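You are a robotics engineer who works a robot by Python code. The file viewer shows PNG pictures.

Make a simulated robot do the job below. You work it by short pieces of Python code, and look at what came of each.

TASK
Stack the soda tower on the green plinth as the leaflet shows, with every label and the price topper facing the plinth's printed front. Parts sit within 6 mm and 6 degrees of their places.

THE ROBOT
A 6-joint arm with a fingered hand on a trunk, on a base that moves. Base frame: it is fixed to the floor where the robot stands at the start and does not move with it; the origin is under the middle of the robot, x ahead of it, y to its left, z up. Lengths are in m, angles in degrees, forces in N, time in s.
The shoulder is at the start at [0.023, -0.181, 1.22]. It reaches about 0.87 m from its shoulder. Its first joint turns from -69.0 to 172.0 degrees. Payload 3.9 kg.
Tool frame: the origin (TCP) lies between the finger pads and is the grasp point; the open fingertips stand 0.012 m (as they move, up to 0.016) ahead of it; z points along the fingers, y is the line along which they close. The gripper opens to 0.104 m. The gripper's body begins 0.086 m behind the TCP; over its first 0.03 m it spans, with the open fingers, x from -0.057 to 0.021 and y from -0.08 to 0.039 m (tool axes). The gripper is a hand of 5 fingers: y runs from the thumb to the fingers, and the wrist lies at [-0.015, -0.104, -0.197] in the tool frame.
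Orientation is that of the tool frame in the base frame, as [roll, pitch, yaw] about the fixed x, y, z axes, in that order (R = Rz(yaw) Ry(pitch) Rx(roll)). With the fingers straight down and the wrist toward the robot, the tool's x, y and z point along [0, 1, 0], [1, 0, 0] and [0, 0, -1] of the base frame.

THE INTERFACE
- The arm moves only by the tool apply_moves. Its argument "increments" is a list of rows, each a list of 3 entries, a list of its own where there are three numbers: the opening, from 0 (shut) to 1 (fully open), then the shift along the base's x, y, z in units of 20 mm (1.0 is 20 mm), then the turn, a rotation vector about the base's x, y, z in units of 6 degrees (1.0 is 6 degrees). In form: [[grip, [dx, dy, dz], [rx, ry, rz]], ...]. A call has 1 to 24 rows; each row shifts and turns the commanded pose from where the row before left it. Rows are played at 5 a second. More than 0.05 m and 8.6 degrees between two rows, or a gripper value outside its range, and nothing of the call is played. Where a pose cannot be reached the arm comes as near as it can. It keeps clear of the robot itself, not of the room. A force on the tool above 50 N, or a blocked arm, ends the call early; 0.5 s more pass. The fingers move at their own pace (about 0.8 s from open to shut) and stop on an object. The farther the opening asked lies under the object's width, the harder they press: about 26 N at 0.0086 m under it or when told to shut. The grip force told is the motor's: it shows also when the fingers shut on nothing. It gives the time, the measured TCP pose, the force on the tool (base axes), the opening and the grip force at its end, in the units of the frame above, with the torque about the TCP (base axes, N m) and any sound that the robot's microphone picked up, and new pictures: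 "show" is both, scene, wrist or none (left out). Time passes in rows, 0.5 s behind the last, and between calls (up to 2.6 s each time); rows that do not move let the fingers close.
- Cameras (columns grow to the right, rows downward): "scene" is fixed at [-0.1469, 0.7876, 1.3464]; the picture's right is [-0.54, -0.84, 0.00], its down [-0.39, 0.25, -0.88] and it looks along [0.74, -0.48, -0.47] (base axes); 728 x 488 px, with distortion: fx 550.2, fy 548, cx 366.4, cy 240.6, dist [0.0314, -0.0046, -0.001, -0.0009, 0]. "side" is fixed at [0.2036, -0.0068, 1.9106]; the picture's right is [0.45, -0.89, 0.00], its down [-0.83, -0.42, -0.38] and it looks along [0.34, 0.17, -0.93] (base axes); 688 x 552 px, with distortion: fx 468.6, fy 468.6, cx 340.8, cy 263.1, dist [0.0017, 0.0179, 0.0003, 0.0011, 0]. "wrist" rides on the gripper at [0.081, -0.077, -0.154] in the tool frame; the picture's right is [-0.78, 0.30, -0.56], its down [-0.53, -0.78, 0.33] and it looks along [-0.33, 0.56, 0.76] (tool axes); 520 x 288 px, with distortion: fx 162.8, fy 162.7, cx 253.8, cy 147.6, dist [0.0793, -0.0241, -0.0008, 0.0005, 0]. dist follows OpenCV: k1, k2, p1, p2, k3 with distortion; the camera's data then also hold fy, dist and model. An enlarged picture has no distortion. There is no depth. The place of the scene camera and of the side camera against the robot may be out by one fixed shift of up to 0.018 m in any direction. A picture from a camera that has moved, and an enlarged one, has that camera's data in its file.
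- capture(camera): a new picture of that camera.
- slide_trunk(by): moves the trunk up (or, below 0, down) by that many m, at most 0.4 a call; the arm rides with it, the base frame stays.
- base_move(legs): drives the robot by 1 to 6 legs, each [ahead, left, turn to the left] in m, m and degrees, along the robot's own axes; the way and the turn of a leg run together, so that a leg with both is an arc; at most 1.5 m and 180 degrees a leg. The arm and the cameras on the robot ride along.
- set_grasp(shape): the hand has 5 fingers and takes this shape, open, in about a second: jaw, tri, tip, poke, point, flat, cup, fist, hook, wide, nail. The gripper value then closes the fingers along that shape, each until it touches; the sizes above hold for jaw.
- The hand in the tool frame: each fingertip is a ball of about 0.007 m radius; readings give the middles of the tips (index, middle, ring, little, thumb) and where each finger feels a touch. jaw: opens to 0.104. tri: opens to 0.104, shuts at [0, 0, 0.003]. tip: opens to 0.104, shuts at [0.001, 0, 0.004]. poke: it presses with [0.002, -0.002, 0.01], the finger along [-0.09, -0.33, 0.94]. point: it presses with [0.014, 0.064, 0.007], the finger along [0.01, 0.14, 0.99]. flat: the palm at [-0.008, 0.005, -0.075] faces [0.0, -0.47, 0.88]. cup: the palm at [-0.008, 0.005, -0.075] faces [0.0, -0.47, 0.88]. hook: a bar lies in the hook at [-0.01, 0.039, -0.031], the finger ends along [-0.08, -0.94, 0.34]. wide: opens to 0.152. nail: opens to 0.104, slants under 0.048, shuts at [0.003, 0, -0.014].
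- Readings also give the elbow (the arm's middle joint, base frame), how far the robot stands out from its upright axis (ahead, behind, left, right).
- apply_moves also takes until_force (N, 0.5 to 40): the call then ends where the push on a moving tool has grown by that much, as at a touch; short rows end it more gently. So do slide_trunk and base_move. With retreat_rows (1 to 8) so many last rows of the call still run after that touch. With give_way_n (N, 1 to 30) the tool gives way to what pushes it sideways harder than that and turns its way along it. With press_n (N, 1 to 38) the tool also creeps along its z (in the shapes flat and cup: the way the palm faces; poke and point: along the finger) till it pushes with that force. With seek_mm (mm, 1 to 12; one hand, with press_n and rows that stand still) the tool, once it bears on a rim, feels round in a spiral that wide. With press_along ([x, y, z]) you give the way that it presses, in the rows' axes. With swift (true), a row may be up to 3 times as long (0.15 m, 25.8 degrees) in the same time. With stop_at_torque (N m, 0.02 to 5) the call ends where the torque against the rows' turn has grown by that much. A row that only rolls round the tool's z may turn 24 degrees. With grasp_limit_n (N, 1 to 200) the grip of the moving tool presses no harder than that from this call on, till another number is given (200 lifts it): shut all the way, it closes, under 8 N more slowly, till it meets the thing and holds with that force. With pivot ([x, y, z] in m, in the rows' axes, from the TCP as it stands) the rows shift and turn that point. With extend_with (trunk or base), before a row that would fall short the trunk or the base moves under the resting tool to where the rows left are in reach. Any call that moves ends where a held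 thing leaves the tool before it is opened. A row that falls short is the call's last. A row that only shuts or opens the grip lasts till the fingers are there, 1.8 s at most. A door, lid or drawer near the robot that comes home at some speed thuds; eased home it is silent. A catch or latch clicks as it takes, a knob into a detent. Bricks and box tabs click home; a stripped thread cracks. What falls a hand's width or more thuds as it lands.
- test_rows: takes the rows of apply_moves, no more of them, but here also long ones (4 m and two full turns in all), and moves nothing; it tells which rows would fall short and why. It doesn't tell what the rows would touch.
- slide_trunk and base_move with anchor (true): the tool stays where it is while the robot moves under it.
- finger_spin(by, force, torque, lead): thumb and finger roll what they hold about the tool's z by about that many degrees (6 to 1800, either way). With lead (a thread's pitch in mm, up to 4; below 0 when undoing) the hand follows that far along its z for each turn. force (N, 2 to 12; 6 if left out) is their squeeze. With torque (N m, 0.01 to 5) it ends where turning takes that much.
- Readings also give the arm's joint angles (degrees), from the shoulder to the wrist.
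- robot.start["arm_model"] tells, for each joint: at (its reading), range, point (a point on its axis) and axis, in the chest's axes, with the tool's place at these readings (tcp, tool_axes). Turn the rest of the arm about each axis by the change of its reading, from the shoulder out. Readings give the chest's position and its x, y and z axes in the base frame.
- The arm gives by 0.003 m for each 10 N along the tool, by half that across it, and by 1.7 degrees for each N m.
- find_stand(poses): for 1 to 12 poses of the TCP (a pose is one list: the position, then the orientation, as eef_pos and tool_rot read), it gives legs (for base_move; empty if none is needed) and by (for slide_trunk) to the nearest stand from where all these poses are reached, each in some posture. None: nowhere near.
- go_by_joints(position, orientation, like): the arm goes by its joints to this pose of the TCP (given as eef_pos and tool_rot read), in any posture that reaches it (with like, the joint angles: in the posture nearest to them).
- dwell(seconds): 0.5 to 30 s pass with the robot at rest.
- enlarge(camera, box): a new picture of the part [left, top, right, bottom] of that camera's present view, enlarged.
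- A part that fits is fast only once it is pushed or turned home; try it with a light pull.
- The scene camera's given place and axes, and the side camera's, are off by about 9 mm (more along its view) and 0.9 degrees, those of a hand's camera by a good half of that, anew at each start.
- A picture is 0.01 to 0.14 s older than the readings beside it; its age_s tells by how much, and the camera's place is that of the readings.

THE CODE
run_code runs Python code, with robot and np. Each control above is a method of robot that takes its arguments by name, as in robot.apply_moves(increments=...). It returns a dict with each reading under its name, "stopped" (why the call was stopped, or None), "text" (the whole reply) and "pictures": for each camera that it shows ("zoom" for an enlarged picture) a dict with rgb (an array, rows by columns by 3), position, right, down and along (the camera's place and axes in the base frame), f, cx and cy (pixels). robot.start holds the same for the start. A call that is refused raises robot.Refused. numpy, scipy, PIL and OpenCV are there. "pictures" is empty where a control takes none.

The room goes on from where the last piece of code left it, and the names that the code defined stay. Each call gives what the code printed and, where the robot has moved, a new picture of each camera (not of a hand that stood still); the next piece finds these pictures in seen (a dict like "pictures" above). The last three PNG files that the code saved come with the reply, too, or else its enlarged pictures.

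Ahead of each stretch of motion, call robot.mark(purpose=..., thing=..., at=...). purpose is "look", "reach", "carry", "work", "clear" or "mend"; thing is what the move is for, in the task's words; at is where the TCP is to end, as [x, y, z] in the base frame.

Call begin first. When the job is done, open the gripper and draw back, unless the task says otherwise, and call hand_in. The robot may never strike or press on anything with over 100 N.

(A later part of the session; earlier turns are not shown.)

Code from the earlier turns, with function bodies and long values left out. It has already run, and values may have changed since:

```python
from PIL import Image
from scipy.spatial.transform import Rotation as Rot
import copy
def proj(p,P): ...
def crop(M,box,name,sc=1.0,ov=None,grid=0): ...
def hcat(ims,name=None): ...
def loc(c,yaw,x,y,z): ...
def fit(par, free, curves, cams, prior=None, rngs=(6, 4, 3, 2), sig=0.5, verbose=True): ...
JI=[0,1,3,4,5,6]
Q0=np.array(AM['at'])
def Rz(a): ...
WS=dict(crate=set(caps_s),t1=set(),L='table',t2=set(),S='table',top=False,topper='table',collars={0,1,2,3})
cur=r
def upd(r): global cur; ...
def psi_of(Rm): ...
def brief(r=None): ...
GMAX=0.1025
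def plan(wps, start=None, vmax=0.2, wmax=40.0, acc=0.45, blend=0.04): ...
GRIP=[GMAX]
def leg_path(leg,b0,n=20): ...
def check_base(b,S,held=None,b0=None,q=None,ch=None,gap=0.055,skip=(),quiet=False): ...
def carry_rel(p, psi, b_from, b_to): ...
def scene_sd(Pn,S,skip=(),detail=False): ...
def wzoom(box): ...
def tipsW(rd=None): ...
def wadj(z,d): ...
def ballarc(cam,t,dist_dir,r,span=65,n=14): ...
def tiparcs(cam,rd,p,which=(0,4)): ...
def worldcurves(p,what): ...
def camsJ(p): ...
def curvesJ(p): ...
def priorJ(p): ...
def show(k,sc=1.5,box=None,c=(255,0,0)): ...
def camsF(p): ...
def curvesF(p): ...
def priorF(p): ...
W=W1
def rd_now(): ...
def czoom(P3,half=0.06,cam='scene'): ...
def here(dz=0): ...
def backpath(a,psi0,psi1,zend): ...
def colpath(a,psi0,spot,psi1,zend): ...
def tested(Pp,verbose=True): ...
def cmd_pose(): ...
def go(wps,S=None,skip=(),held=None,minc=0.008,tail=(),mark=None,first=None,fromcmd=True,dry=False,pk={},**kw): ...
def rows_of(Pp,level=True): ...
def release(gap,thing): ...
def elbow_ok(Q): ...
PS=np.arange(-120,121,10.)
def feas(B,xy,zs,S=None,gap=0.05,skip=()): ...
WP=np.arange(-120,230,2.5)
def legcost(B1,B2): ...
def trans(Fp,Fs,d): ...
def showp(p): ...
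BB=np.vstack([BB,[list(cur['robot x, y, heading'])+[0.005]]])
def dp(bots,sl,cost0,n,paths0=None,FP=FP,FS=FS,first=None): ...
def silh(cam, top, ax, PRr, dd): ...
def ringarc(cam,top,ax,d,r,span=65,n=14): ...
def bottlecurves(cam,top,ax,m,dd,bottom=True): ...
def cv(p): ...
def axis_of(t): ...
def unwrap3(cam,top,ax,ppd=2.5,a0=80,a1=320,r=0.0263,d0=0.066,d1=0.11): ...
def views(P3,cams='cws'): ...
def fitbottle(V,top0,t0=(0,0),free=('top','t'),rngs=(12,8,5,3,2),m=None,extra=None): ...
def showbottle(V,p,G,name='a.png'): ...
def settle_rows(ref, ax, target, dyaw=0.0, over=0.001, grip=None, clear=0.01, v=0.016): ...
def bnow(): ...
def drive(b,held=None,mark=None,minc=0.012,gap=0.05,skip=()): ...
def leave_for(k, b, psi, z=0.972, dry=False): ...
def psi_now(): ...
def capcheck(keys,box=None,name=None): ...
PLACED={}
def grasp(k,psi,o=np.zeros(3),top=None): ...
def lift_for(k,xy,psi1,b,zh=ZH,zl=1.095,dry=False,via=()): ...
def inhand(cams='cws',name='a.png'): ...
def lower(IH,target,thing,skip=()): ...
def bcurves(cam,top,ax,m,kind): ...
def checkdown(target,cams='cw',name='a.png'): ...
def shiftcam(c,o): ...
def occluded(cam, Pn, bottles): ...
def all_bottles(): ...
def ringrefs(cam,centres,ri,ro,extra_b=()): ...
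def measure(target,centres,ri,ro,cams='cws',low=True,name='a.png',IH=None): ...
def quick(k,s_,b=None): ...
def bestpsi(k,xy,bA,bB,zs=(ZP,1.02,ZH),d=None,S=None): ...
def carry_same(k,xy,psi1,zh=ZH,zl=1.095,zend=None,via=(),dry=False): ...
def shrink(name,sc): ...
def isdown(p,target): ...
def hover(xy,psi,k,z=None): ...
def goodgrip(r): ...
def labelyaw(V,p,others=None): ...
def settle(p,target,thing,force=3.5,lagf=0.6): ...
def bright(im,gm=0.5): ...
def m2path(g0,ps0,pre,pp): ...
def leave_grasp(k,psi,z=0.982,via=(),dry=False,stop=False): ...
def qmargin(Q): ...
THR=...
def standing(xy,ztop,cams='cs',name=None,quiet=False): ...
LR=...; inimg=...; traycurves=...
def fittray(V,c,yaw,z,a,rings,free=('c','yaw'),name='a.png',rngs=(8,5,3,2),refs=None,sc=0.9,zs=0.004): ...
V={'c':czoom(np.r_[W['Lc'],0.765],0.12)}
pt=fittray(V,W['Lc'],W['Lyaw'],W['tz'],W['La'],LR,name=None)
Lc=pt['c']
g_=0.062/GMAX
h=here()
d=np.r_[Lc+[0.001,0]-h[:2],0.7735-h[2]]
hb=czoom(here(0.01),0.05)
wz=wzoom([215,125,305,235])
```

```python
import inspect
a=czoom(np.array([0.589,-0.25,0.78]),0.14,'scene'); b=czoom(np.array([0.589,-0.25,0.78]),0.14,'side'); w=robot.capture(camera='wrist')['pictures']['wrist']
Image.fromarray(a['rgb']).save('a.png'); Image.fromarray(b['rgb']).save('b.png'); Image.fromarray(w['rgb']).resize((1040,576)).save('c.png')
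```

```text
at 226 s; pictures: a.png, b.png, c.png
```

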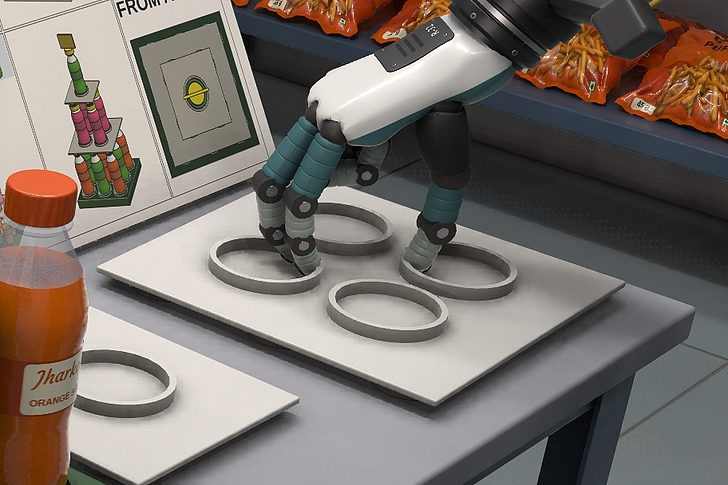

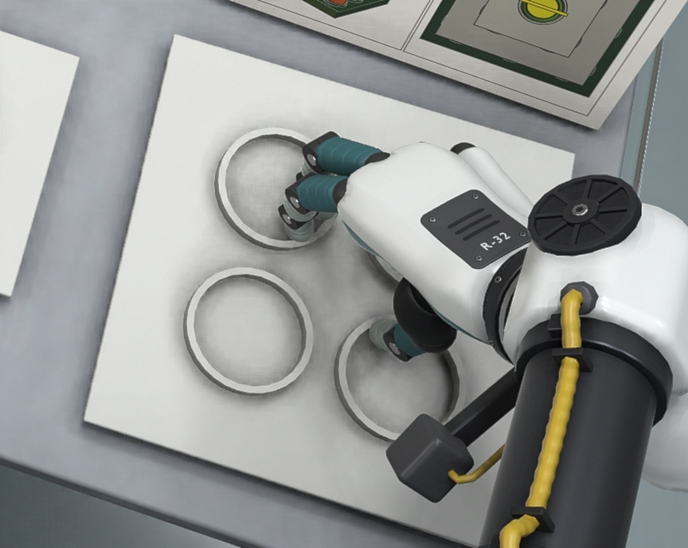

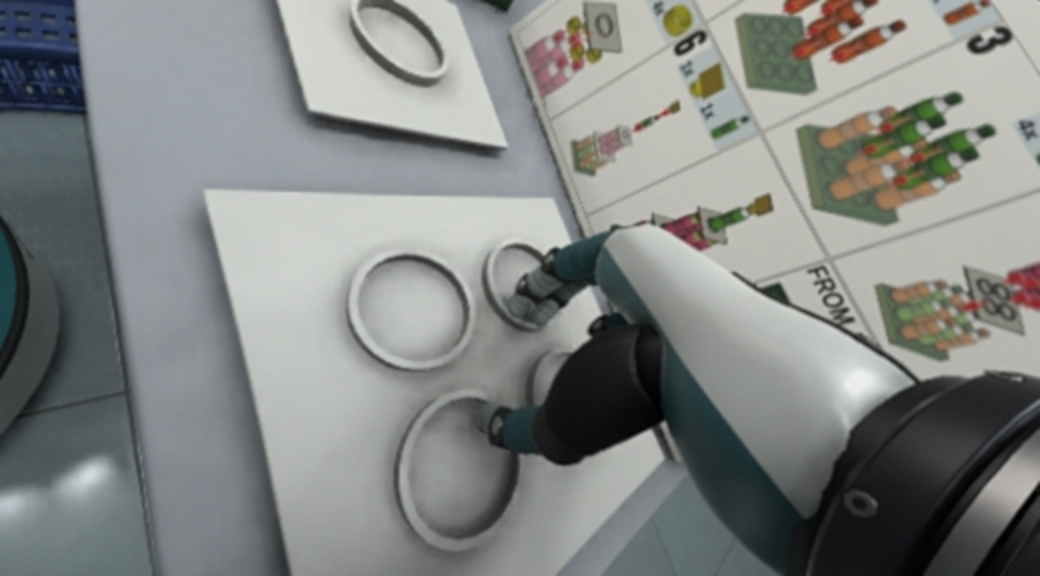

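```python
p0=here()
robot.mark(purpose='carry',thing='large tray',at=(p0+[0,0,0.028]).tolist())
rows=[[0.,[0,0,d/0.02],[0,0,0]] for d in (0.002,0.003,0.004,0.006,0.007,0.005,0.003)]+[[0.,[0,0,0],[0,0,0]]]*2
r=upd(robot.apply_moves(increments=rows,grasp_limit_n=9)); print(r['text'])
a=czoom(np.array([0.589,-0.25,0.78]),0.14,'scene'); Image.fromarray(a['rgb']).save('a.png')
```

```text
clock: 228.8
eef_pos: [0.5921, -0.2517, 0.8013]
tool_rot: [-180.0, -0.2, 143.8]
force: [-0.4, 0.4, -1.9]
mean force: [-0.19, 0.06, -2.29]
wrist_torque: [-0.01, -0.02, 0.02]
finger_gap: 0.0413
grip_force: 8.8
shape: tri
fingertips: [[0.0081, 0.0239, 0.0041], [-0.0084, 0.0296, 0.0039], [-0.0255, -0.0038, -0.066], [-0.0365, -0.006, -0.0702], [0.0009, -0.0272, 0.0018]]
touch: [[0.012, 0.0248, 0.0109], [-0.0121, 0.0277, 0.011], -, -, [-0.0014, -0.0295, 0.0104]]
joint angles: [12.3, 47.2, 0.0, 50.5, 81.3, -53.2, -62.8]
elbow: [0.2582, -0.299, 1.1319]
joints allow a turn about the tool's z of: [150.0, -10.0]
trunk travel left (down, up): [-0.449, 0.008]
robot x, y, heading: [-0.0582, -0.0015, 35.1]
stands out: [0.457, 0.323, 0.287, 0.681]
chest position: [-0.0803, -0.0235, 1.3457]
chest axes: [[0.8176, 0.5757, -0.0008], [-0.5757, 0.8176, 0.0045], [0.0033, -0.0032, 1.0]]
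at 229 s; pictures: scene, wrist, side, a.png
```

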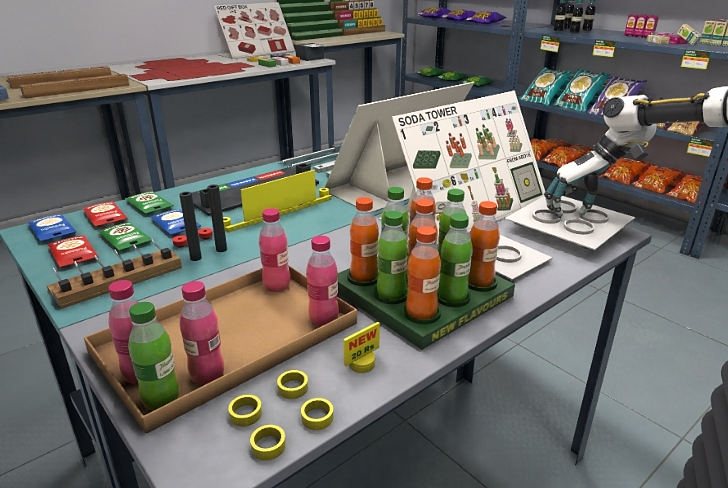

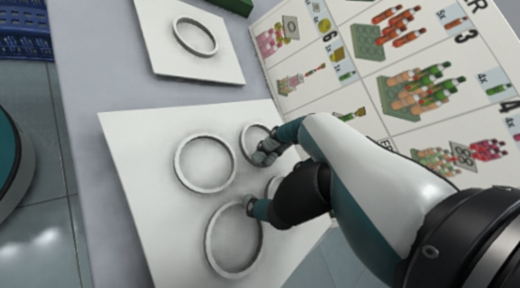

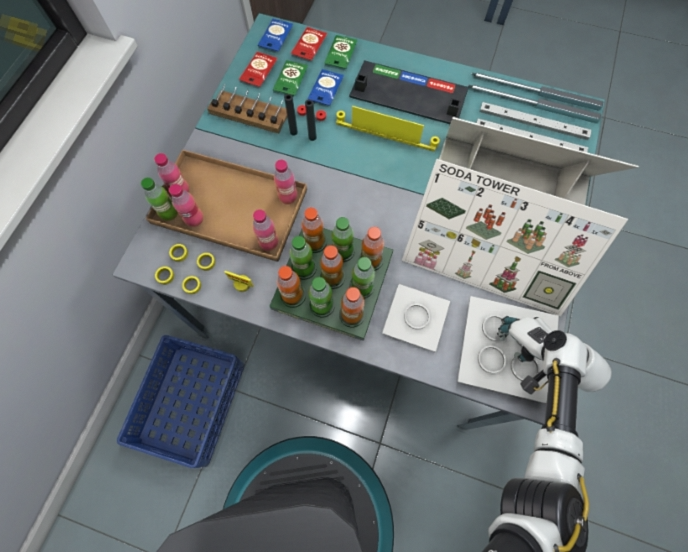

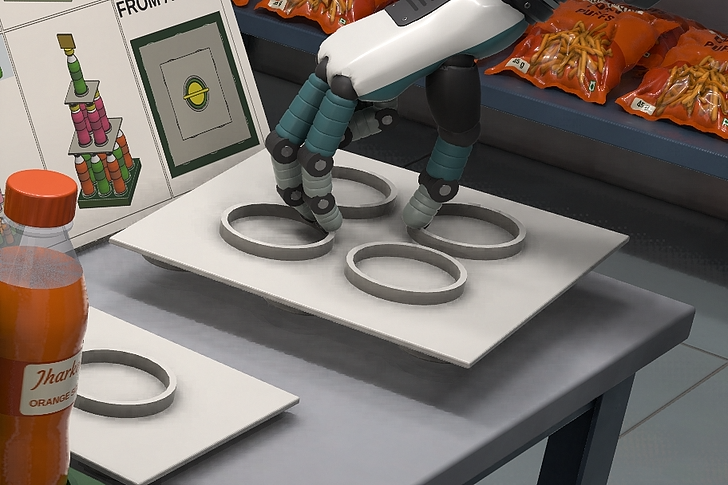

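```python
a=czoom(np.array([0.592,-0.25,0.795]),0.05,'scene'); Image.fromarray(a['rgb']).save('a.png')
b=czoom(np.array([0.592,-0.25,0.795]),0.06,'side'); Image.fromarray(b['rgb']).save('b.png')
z=wzoom([215,120,325,240]); Image.fromarray(z['rgb']).save('c.png')
```

```text
at 229 s; pictures: a.png, b.png, c.png
```

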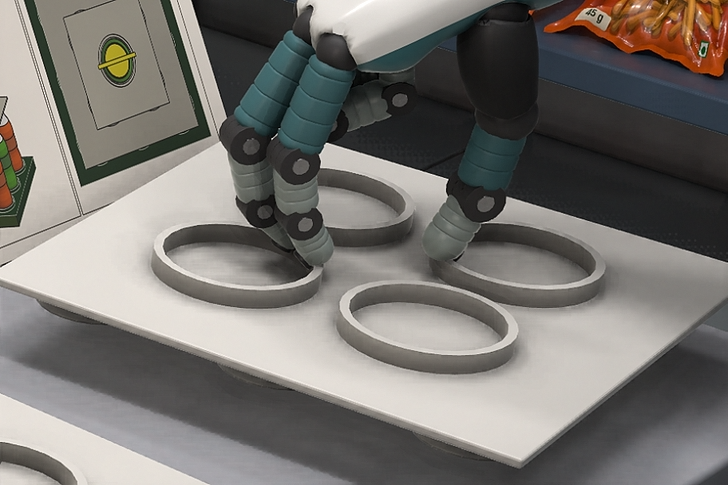

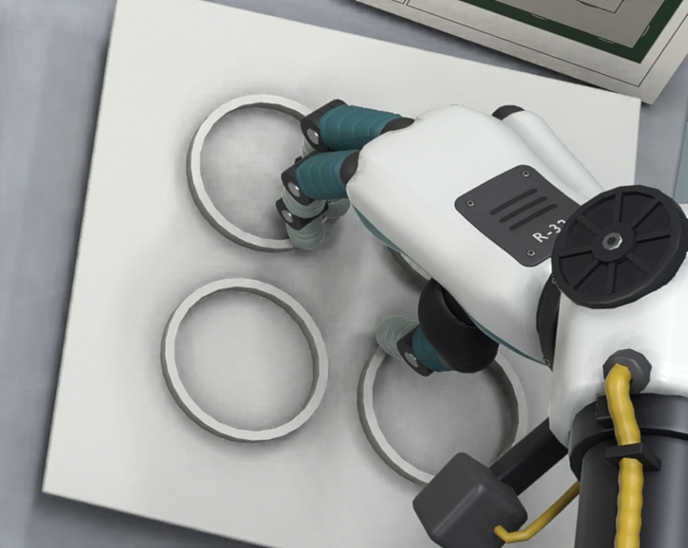

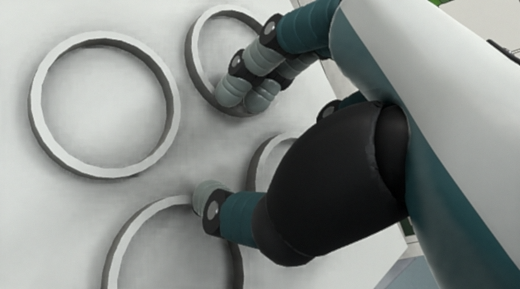

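```python
a0=czoom(np.array([0.592,-0.25,0.795]),0.05,'scene'); z0=wzoom([215,120,325,240])
r=upd(robot.dwell(seconds=2.0)); print(r['text'])
a1=czoom(np.array([0.592,-0.25,0.795]),0.05,'scene'); z1=wzoom([215,120,325,240])
import cv2
def flow(A,B,box):
    l,t,r_,b=box
    g=lambda x: cv2.GaussianBlur(cv2.cvtColor(x,cv2.COLOR_RGB2GRAY).astype(np.float32),(0,0),1.2)[t:b,l:r_]
    Wm=np.eye(2,3,dtype=np.float32); cc,Wm=cv2.findTransformECC(g(A),g(B),Wm,cv2.MOTION_TRANSLATION); return Wm[:,2].round(2),round(cc,4)
print('ring',flow(a0['rgb'],a1['rgb'],(330,275,525,380)),'fingers',flow(a0['rgb'],a1['rgb'],(215,100,330,215)), 'px/mm',a0['f']/1400)
print('wrist ring',flow(z0['rgb'],z1['rgb'],(20,20,185,185)))
Image.fromarray(a1['rgb']).save('a.png')
print(W['tri'],W['tro'],W['trh'],LR,[k for k in W])
```

```text
clock: 230.8
eef_pos: [0.592, -0.2516, 0.8012]
tool_rot: [-179.7, -0.1, 143.9]
force: [0.5, 0.8, -3.0]
mean force: [0.07, 0.07, -2.37]
wrist_torque: [-0.02, 0.0, -0.02]
finger_gap: 0.0413
grip_force: 8.6
shape: tri
fingertips: [[0.0081, 0.0239, 0.0041], [-0.0084, 0.0296, 0.0039], [-0.0255, -0.0038, -0.066], [-0.0365, -0.006, -0.0702], [0.0009, -0.0272, 0.0018]]
touch: [[0.0118, 0.0252, 0.0109], [-0.0122, 0.0294, 0.0122], -, -, [-0.0007, -0.0296, 0.0105]]
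joint angles: [12.3, 47.2, 0.0, 50.5, 81.3, -53.2, -62.8]
elbow: [0.2582, -0.299, 1.1319]
trunk travel left (down, up): [-0.449, 0.008]
robot x, y, heading: [-0.0582, -0.0015, 35.1]
stands out: [0.457, 0.323, 0.287, 0.681]
chest position: [-0.0803, -0.0235, 1.3457]
chest axes: [[0.8176, 0.5757, -0.0008], [-0.5757, 0.8176, 0.0045], [0.0033, -0.0032, 1.0]]
ring (array([-0.62,  0.04], dtype=float32), 0.9996) fingers (array([-0.57,  0.03], dtype=float32), 0.9993) px/mm 2.350214285714286
wrist ring (array([ 0.  , -0.02], dtype=float32), 1.0)
0.028550465942770005 0.0317139373120283 0.008094665955213574 [(np.float64(-0.03899862383523307), np.float64(-0.03899862383523307)), (np.float64(-0.03899862383523307), np.float64(0.03899862383523307)), (np.float64(0.03899862383523307), np.float64(-0.03899862383523307)), (np.float64(0.03899862383523307), np.float64(0.03899862383523307))] ['dS', 'dC', 'zt', 'pc', 'pyaw', 'pa', 'pz', 'ps', 'pro', 'pri', 'prh', 'Lc', 'Lyaw', 'La', 'tz', 'Ls', 'tro', 'tri', 'trh', 'Sc', 'Syaw', 'Sa', 'cz', 'cro', 'cri', 'capz', 'capr', 'co0', 'co1', 'co2', 'co3', 'kf1', 'kf2', 'kf3', 'kf4', 'kf5', 'km1', 'km2', 'km3', 'km4', 'km5', 'kb1', 'kb2', 'kb3', 'kb5', 'dW', 'rf', 'rt']
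at 231 s; pictures: scene, wrist, side, a.png
```

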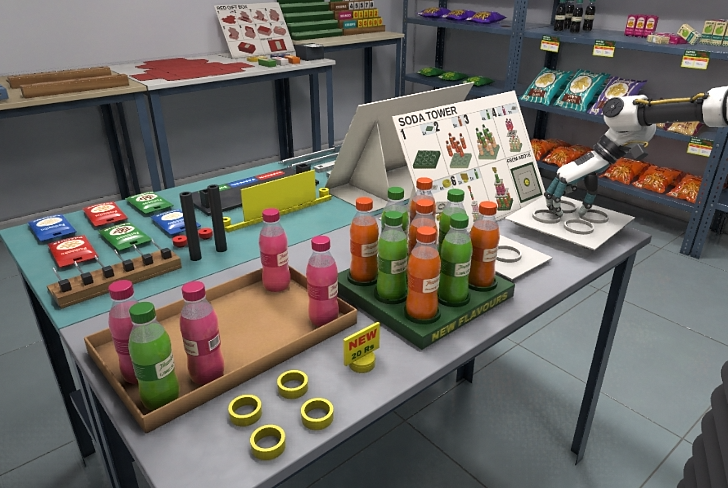

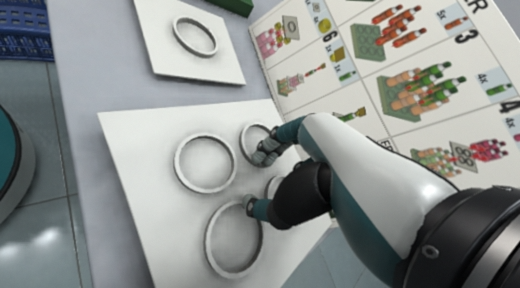

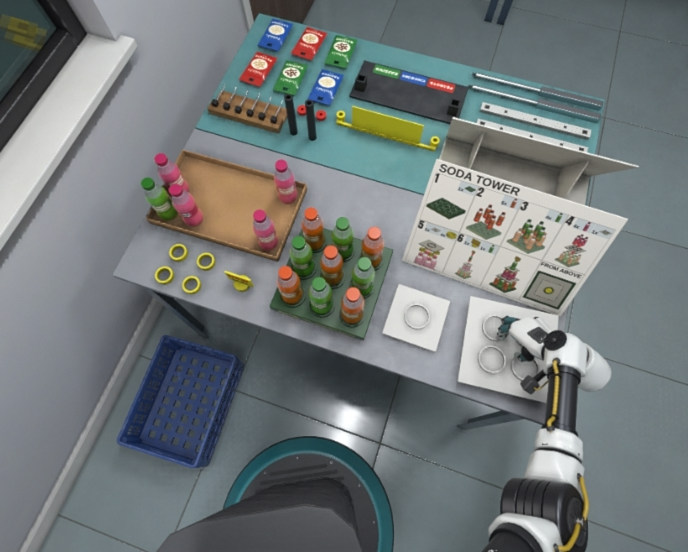

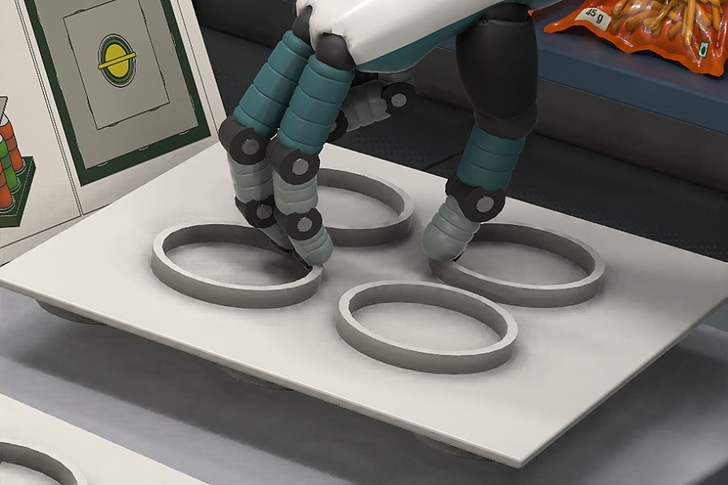

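```python
def trayviews(P,half=0.16):
    return {'c':czoom(P,half,'scene'),'s':czoom(P,half,'side'),'w':wadj(wzoom([80,80,330,288]),W['dW'])}
V=trayviews(np.array([0.59,-0.25,0.79]))
p=fittray(V,np.array([0.590,-0.250]),np.radians(8.97),0.783,W['La'],LR,free=('c','yaw','z','tilt','o'),name='a.png',rngs=(12,8,5,3,2))
print(p['c'],np.degrees(p['yaw']),p['z'],np.degrees(p['tilt']),p['o'].round(4), W['La'])
print('tray - tcp',(np.r_[p['c'],p['z']]-here()).round(4), 'cmd-meas',(cmd_pose()-here()).round(4))
print(WS)
```

```text
(V, c, yaw, z, a, rings, free=('c', 'yaw'), name='a.png', rngs=(8, 5, 3, 2), refs=None, sc=0.9, zs=0.004)
[ 0.5907 -0.2542] 13.407444557118076 0.7836875886650335 [-0.2734 -0.3894] [-0.      0.0011  0.     -0.0027  0.0025  0.0012] 0.10768352827019585
tray - tcp [-0.0013 -0.0026 -0.0175] cmd-meas [ 0.0002  0.0005 -0.0002]
{'crate': {'f5', 'f1', 'b5', 'f2', 'm1'}, 't1': {(0, 1), (-1, -1), (0, 0), (-1, 1), (1, 1), (1, -1), (-1, 0), (1, 0), (0, -1)}, 'L': 'table', 't2': set(), 'S': 'table', 'top': False, 'topper': 'table', 'collars': {0, 1, 2, 3}, 'colpos': {0: array([0.4397, 0.6092]), 1: array([0.3736, 0.605 ]), 2: array([0.4508, 0.53  ]), 3: array([0.3847, 0.5258])}}
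at 231 s; pictures: scene, wrist, side, a.png
```

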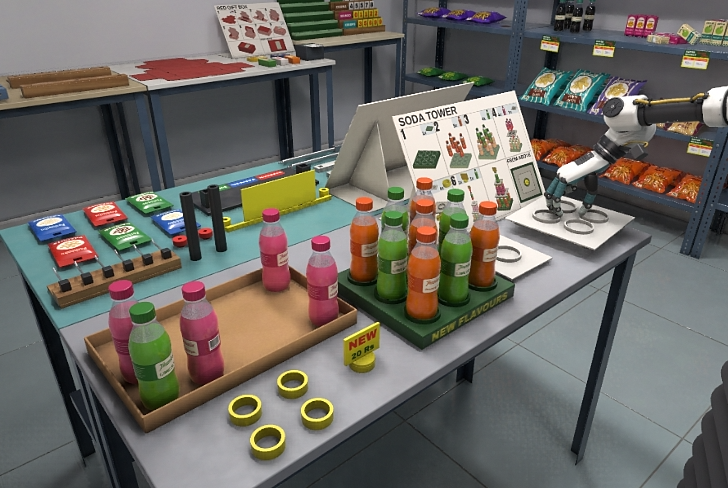

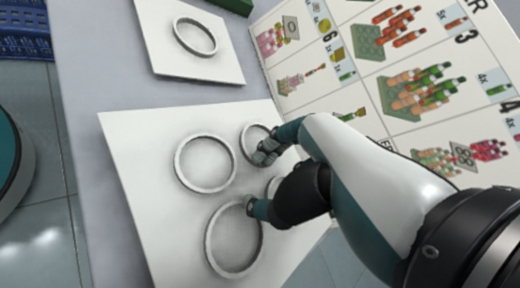

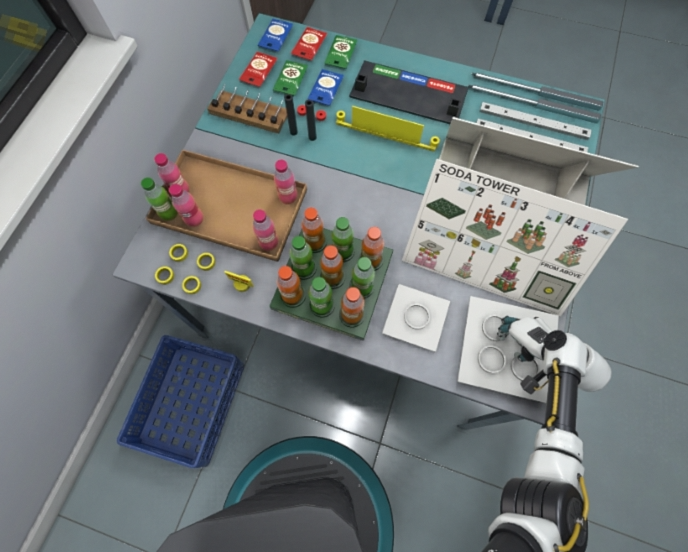

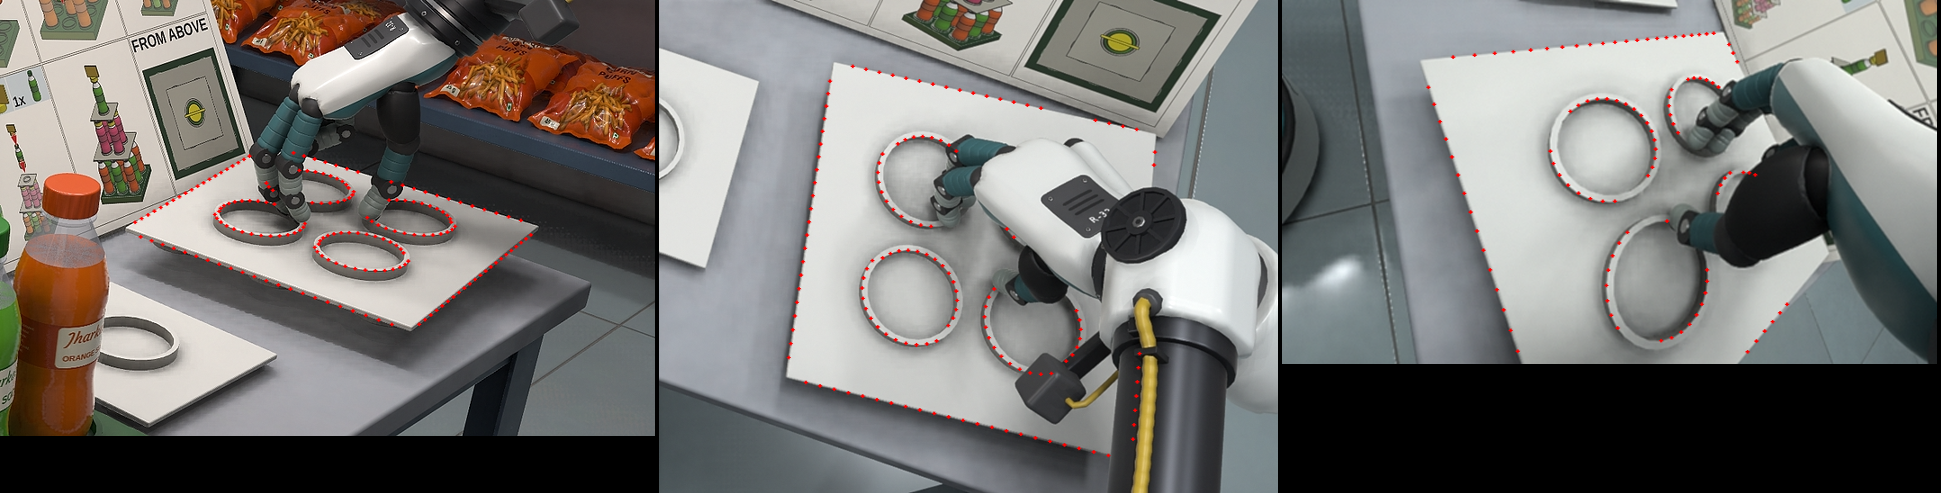

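```python
TR=dict(off=np.r_[p['c'],p['z']]-here(),yaw=np.degrees(p['yaw']),psi=psi_now())
dy=8.07-TR['yaw']; psi1=TR['psi']+dy; off1=Rz(dy)@TR['off']
def trayheld(a,yaw,off):
    e=np.linspace(-a,a,9); P_=[(x,y) for x in e for y in e]
    return [[*(Rz(yaw)@[x,y,0]+off+[0,0,-0.004]),0.004] for x,y in P_]
Hn=np.array(trayheld(W['La'],TR['yaw'],TR['off']))
D=scene_sd(here()+Hn[:,:3],WS,(),True); print({k:round(float(v.min()),3) for k,v in D.items() if v.min()<0.08})
tc=W['pc']+np.mean([PLACED[k]-slot(*k) for k in PLACED],axis=0) if False else W['pc']
print(PLACED)
tgt=np.r_[W['pc'],0.9417+0.003]-off1
wps=[dict(p=np.array([0.580,-0.235,0.86]),psi=TR['psi']-1,v=0.13),dict(p=np.array([0.562,-0.13,0.992]),psi=psi1+1,b=0.06,v=0.17),dict(p=tgt+[0,-0.03,0.028],psi=psi1,v=0.17,b=0.03),dict(p=tgt+[0,0,0.020],psi=psi1,v=0.1)]
go(wps,skip=('L',),held=trayheld(W['La'],10.,off1),dry=True,pk=dict(acc=0.25))
print(tgt,psi1)
```

```text
{'table': 0.03, 'leaflet': 0.027, 'L': 0.01, 'S': 0.045}
{(1, 1): array([0.6259, 0.2938, 0.9417]), (0, 0): array([0.5606, 0.2078, 0.9417]), (1, -1): array([0.6473, 0.1412, 0.9416]), (-1, -1): array([0.4942, 0.1189, 0.9416]), (0, 1): array([0.5484, 0.2838, 0.9416]), (-1, 1): array([0.4711, 0.2744, 0.9416]), (-1, 0): array([0.4816, 0.196 , 0.9417]), (0, -1): array([0.5693, 0.1282, 0.9416]), (1, 0): array([0.6365, 0.217 , 0.9417])}
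  rows 21 IK True qmargin 16 dq/row 10 qend [37, -3, 74, 6, -76, -12] {'arm': (0.051, (0, 0), 42, 37), 'tips': (0.029, (0, 0), 42, 2), 'held': (0.015, (0, 1), 42, 43)}
NOT RUN
[0.5609 0.2089 0.9622] 48.56307904617665
at 231 s; pictures: scene, wrist, side
```

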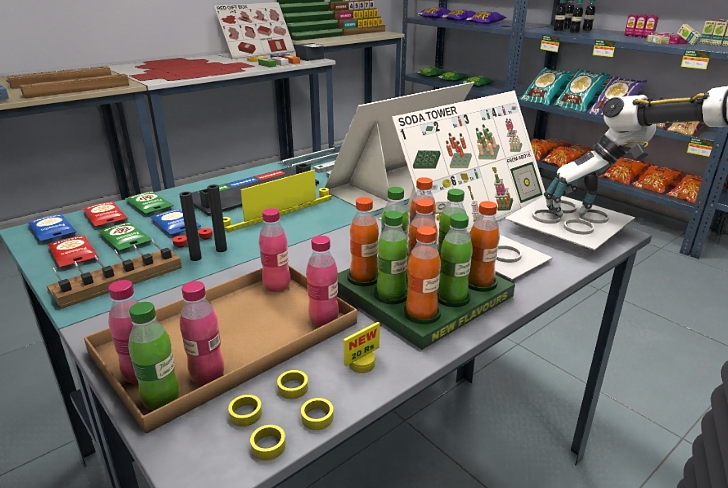

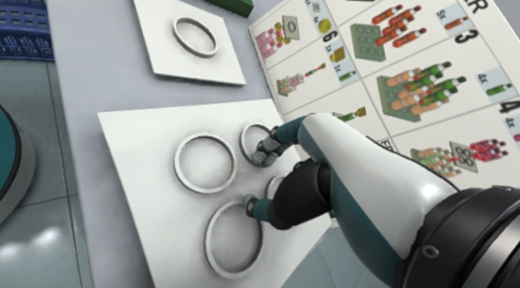

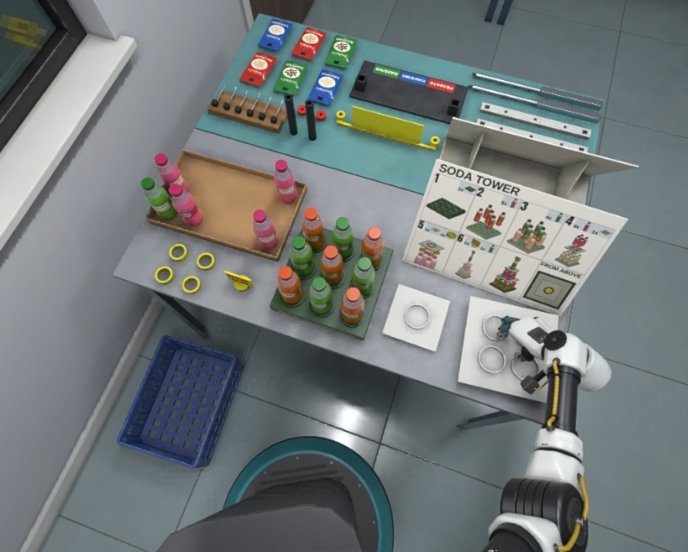

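```python
wps=[dict(p=np.array([0.580,-0.235,0.86]),psi=TR['psi']-1,v=0.11),dict(p=np.array([0.562,-0.13,0.992]),psi=psi1+1,b=0.06,v=0.15),dict(p=tgt+[0,-0.03,0.028],psi=psi1,v=0.15,b=0.03),dict(p=tgt+[0,0,0.019],psi=psi1,v=0.09)]
Pp=plan(wps,dict(p=cmd_pose(),psi=psi_now(),g=0.),acc=0.25); print(len(Pp)-1)
if len(Pp)-1<=24:
    r=go(wps,skip=('L',),held=trayheld(W['La'],10.,off1),pk=dict(acc=0.25),mark=('carry','large tray'))
    print(r['text'])
```

```text
23
  rows 23 IK True qmargin 16 dq/row 9 qend [37, -3, 74, 6, -75, -12] {'arm': (0.05, (0, 0), 46, 37), 'tips': (0.028, (0, 0), 46, 2), 'held': (0.014, (0, 1), 46, 43)}
t 236.4 tcp [0.562, 0.2088, 0.9803] rot [-179.8, 0.1, 138.5] psi 48.5 F [0.1, 0.3, -1.9] gap 0.0405 gf 9.0 q [37.3, -2.6, 0.0, 74.9, 5.4, -76.2, -12.1] base [-0.0582, -0.0015, 35.1] ch [-0.0806, -0.0197, 1.3467]  
    ['touch: [[0.012, 0.0249, 0.0108], [-0.0127, 0.0285, 0.011], -, -, [-0.0014, -0.0288, 0.0106]]', "joints allow a turn about the tool's z of: [100.0, -60.0]"]
   target [ 0.5609  0.2089  0.9812 48.5631] err [ 0.0011 -0.0001 -0.0009]
clock: 236.4
eef_pos: [0.562, 0.2088, 0.9803]
tool_rot: [-179.8, 0.1, 138.5]
force: [0.1, 0.3, -1.9]
wrist_torque: [0.03, 0.01, -0.04]
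finger_gap: 0.0405
grip_force: 9.0
shape: tri
fingertips: [[0.0081, 0.0239, 0.0041], [-0.0084, 0.0296, 0.0039], [-0.0255, -0.0038, -0.066], [-0.0365, -0.006, -0.0702], [0.0009, -0.0272, 0.0018]]
touch: [[0.012, 0.0249, 0.0108], [-0.0127, 0.0285, 0.011], -, -, [-0.0014, -0.0288, 0.0106]]
joint angles: [37.3, -2.6, 0.0, 74.9, 5.4, -76.2, -12.1]
elbow: [0.2286, -0.0032, 1.1017]
joints allow a turn about the tool's z of: [100.0, -60.0]
trunk travel left (down, up): [-0.449, 0.008]
robot x, y, heading: [-0.0582, -0.0015, 35.1]
stands out: [0.697, 0.323, 0.288, 0.29]
chest position: [-0.0806, -0.0197, 1.3467]
chest axes: [[0.8176, 0.5758, -0.0023], [-0.5757, 0.8176, 0.0019], [0.003, -0.0003, 1.0]]
at 236 s; pictures: scene, wrist, side
```

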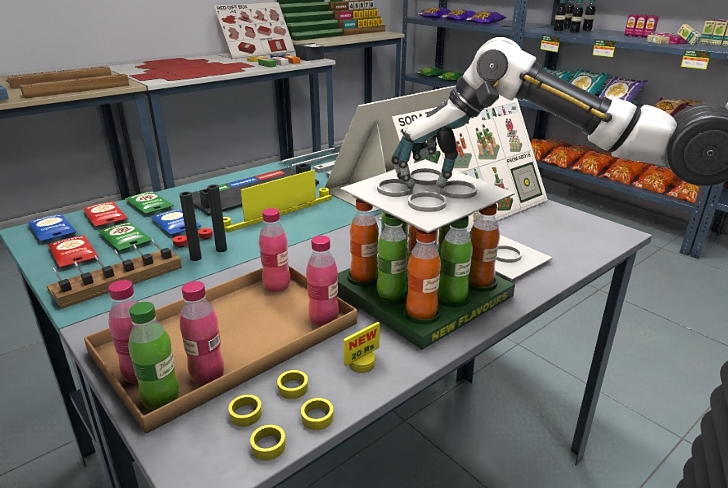

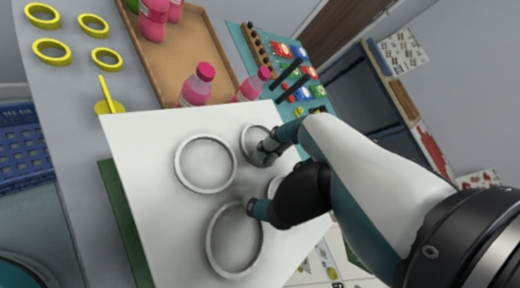

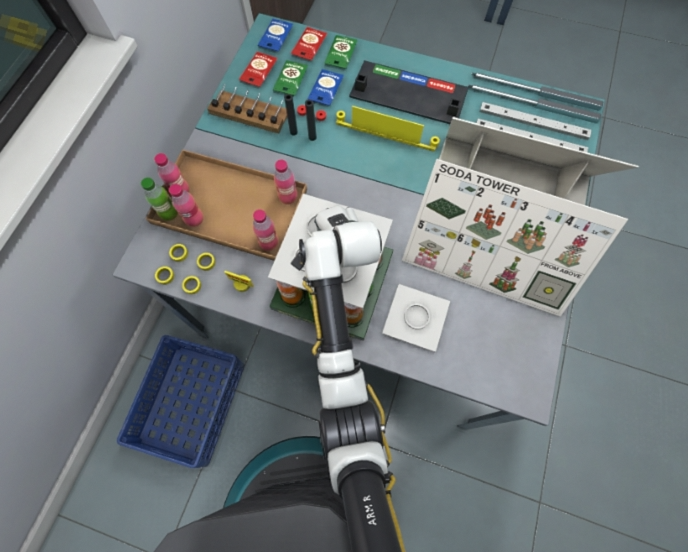

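```python
P0=here()+off1
V=trayviews(P0,0.15)
p=fittray(V,P0[:2],np.radians(8.07),P0[2],W['La'],LR,free=('c','yaw','z','tilt','o'),name='a.png',rngs=(8,5,3,2))
print(p['c'],np.degrees(p['yaw']),p['z'],np.degrees(p['tilt']),p['o'].round(4))
print('tray - tcp',(np.r_[p['c'],p['z']]-here()).round(4),'pred',off1.round(4), 'cmd-meas',(cmd_pose()-here()).round(4))
V2={k:V[k] for k in 'cs'}
p2=fittray(V2,P0[:2],np.radians(8.07),P0[2],W['La'],LR,free=('c','yaw','z','tilt'),name=None,rngs=(8,5,3,2))
print(p2['c'],np.degrees(p2['yaw']),p2['z'],np.degrees(p2['tilt']))
cm=np.mean([PLACED[k][:2] for k in PLACED],axis=0); print('caps mean',cm,W['pc'])
for k in PLACED: print(k,((PLACED[k][:2]-loc(W['pc'],W['pyaw'],k[0]*W['ps'],k[1]*W['ps'],0)[:2])*1000).round(1))
```

```text
[0.5609 0.2053] 7.987583567972932 0.963830717107061 [-1.1612 -1.2698] [ 0.0009 -0.0006  0.0001 -0.0019  0.0006  0.0001]
tray - tcp [-0.0011 -0.0035 -0.0165] pred [-0.0015 -0.0024 -0.0175] cmd-meas [-0.0008 -0.      0.0006]
[0.561  0.2053] 7.9871169500169685 0.963829189346447 [-1.1669 -1.2675]
caps mean [0.5594 0.2068] [0.5594 0.2065]
(1, 1) [ 0.2 -0.9]
(0, 0) [1.2 1.3]
(1, -1) [-0.3  1. ]
(-1, -1) [1.2 0.6]
(0, 1) [-0.  0.]
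(-1, 1) [-0.1  1.6]
(-1, 0) [-0.5  0.4]
(0, -1) [-1.1 -1. ]
(1, 0) [-0.1 -0.4]
at 236 s; pictures: scene, wrist, side, a.png
```

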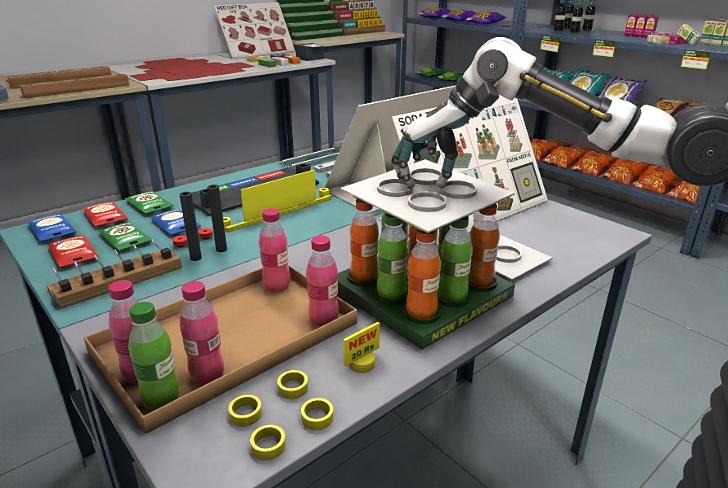

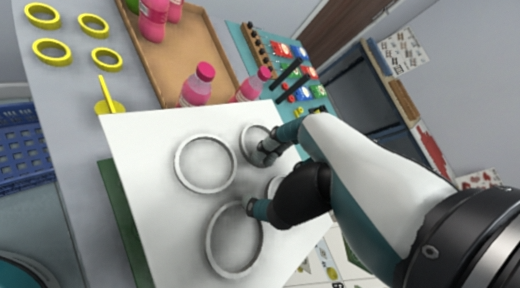

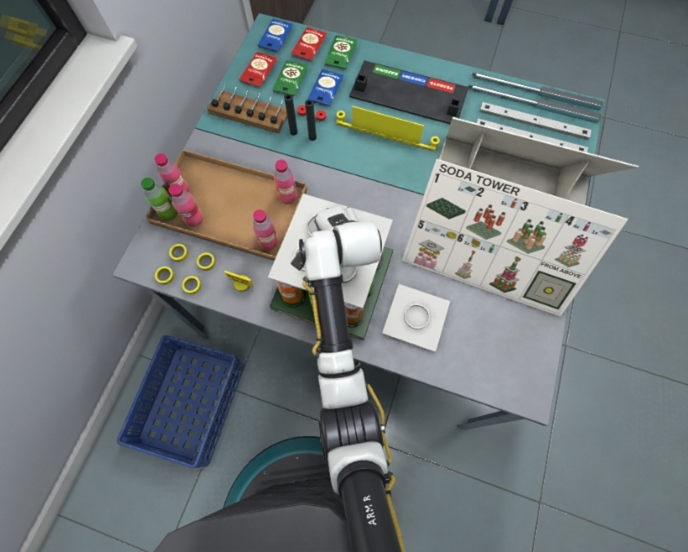

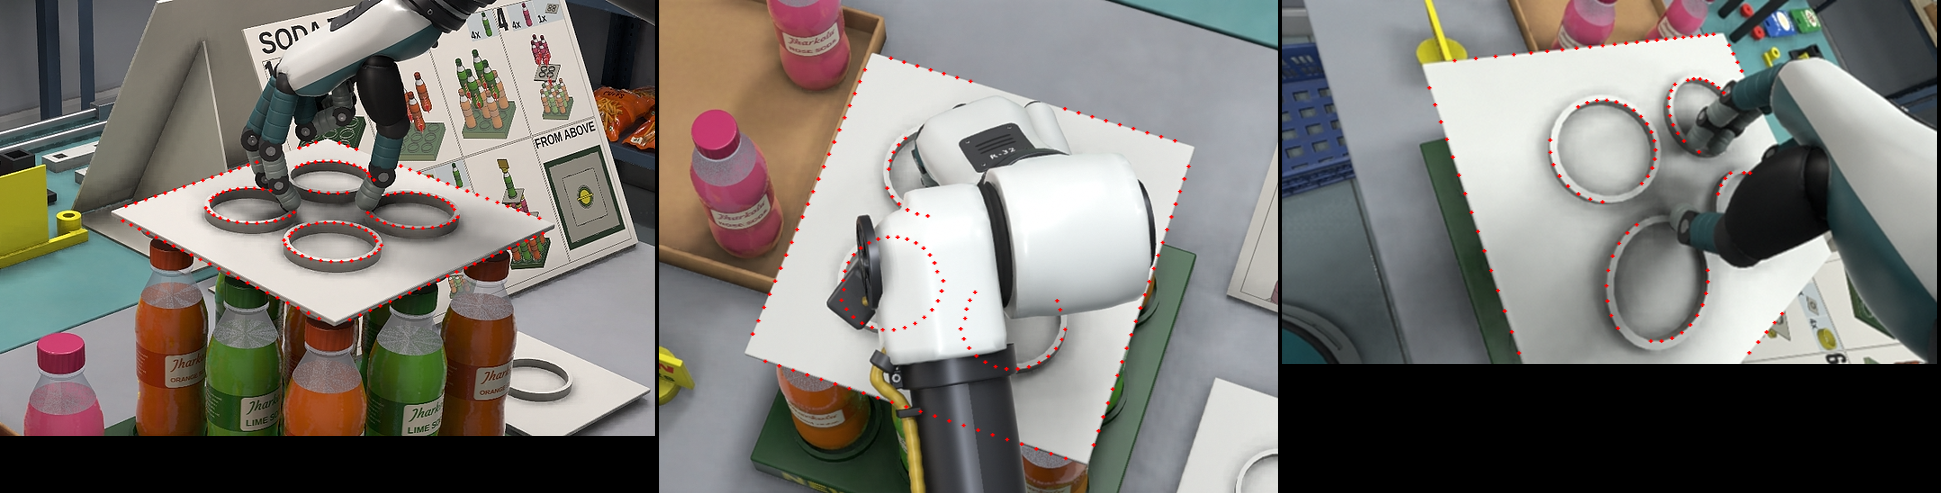

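```python
ax=Rot.from_rotvec([p['tilt'][0],p['tilt'][1],0]).apply([0,0,-1.])
ref=np.r_[p['c'],p['z']]; lag=(cmd_pose()-here())*[0.5,0.5,0]
rows,end=settle_rows(ref,ax,np.r_[0.5595,0.2068,0.9447]-lag,dyaw=8.07-np.degrees(p['yaw']),over=0.002,grip=0.,clear=0.014,v=0.004)
print(np.array([np.r_[np.array(r_[1])*20,np.array(r_[2])*6] for r_ in rows]).round(2))
robot.mark(purpose='carry',thing='large tray',at=end.tolist())
r=upd(robot.apply_moves(increments=rows,until_force=3.5)); brief(); print(end)
P0=np.r_[W['pc'],0.945]
V=trayviews(P0,0.15)
p=fittray(V,P0[:2],np.radians(8.07),P0[2],W['La'],LR,free=('c','yaw','z','tilt','o'),name='a.png',rngs=(8,5,3,2))
print(p['c'],np.degrees(p['yaw']),p['z'],np.degrees(p['tilt']),p['o'].round(4))
```

```text
[[-0.29  0.48 -1.5   0.48  0.53  0.03]
 [-0.28  0.48 -2.07  0.48  0.53  0.03]
 [-0.11  0.19 -1.51  0.19  0.21  0.01]
 [ 0.    0.   -8.    0.    0.    0.  ]
 [ 0.    0.   -5.12  0.    0.    0.  ]
 [ 0.    0.   -2.88  0.    0.    0.  ]]
t 238.4 tcp [0.5616, 0.2111, 0.9627] rot [-179.9, -1.8, 138.6] psi 48.6 F [-0.2, 0.4, -2.2] gap 0.0408 gf 8.9 q [36.6, -1.9, 0.0, 72.9, 7.7, -73.7, -12.0] base [-0.0582, -0.0015, 35.1] ch [-0.0804, -0.0198, 1.3467] STOP: stopped in row 6: the force on the tool changed by as much as was asked; the commanded pose now lies on the row's line, as far along as the tool got
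    ['touch: [[0.0121, 0.0246, 0.0107], [-0.0126, 0.0293, 0.0111], -, -, [-0.0011, -0.0295, 0.0106]]', "joints allow a turn about the tool's z of: [100.0, -60.0]", "stopped in row 6: the force on the tool changed by as much as was asked; the commanded pose now lies on the row's line, as far along as the tool got"]
[0.5613 0.21   0.9592]
[0.5599 0.2068] 7.959211706943935 0.9454805580328849 [ 0.0526 -0.0874] [ 0.0008 -0.0002 -0.0013 -0.0009  0.001   0.0016]
at 238 s; pictures: scene, wrist, side, a.png
```

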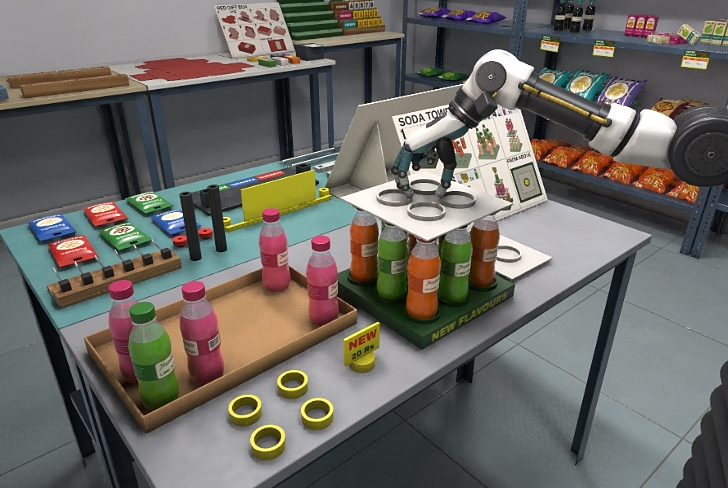

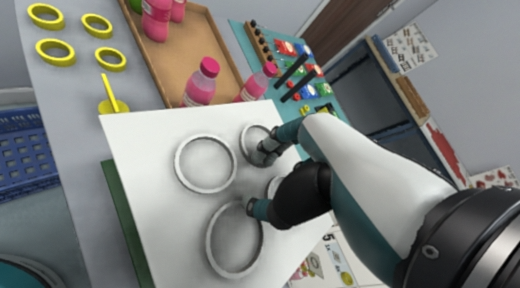

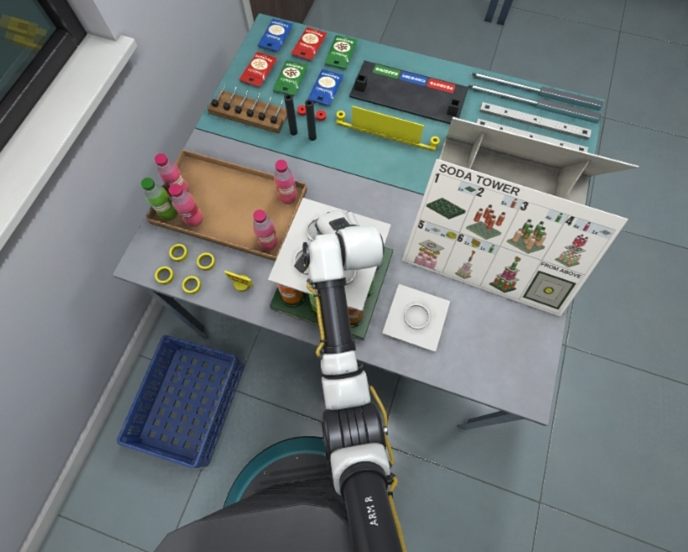

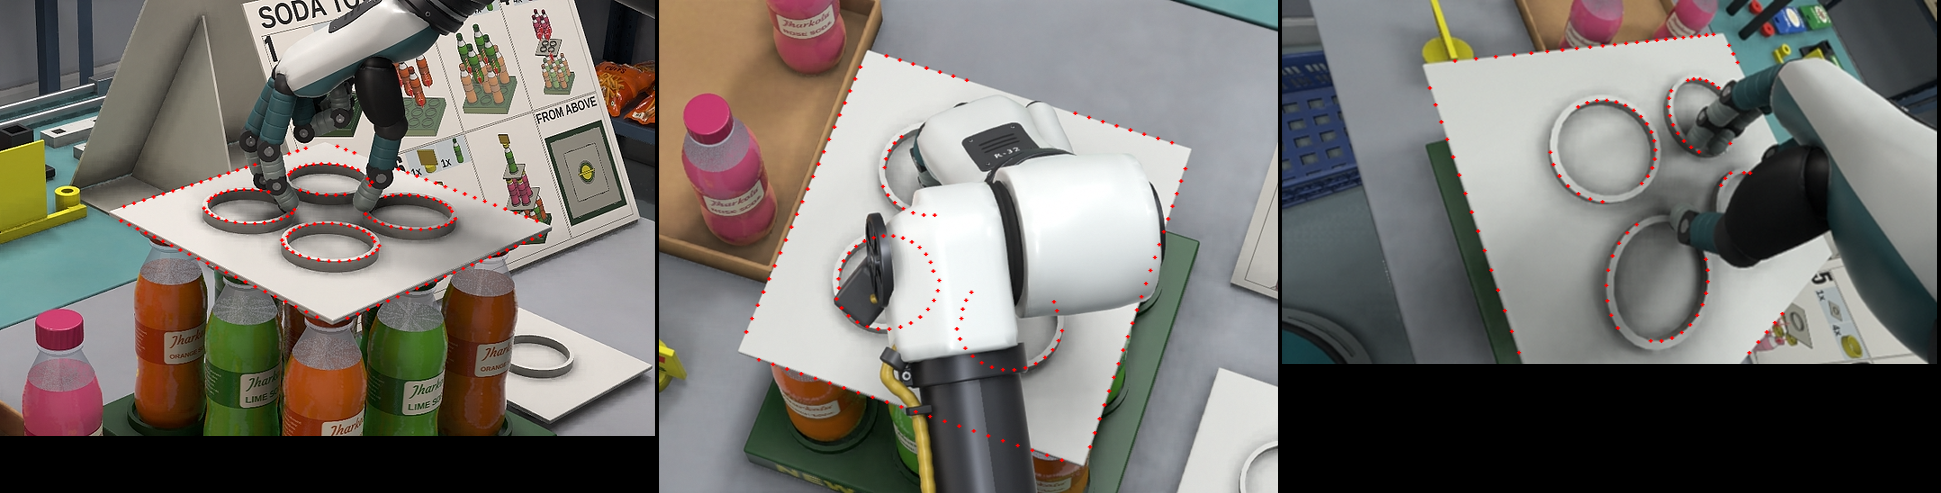

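```python
print(BB.shape,BB.min(0),BB.max(0),PS,WP[[0,1,-1]],THR,Q0,JI)
```

```text
(420, 4) [-0.14   -0.0658 20.      0.005 ] [ 0.1819  0.14   95.      0.005 ] [-120. -110. -100.  -90.  -80.  -70.  -60.  -50.  -40.  -30.  -20.  -10.    0.   10.   20.   30.   40.   50.   60.   70.   80.   90.  100.  110.
  120.] [-120.  -117.5  227.5] 16 [ 26.13  45.3    0.    94.82  44.45 -79.84   3.37] [0, 1, 3, 4, 5, 6]
at 238 s; pictures: none, as the robot has not moved
```

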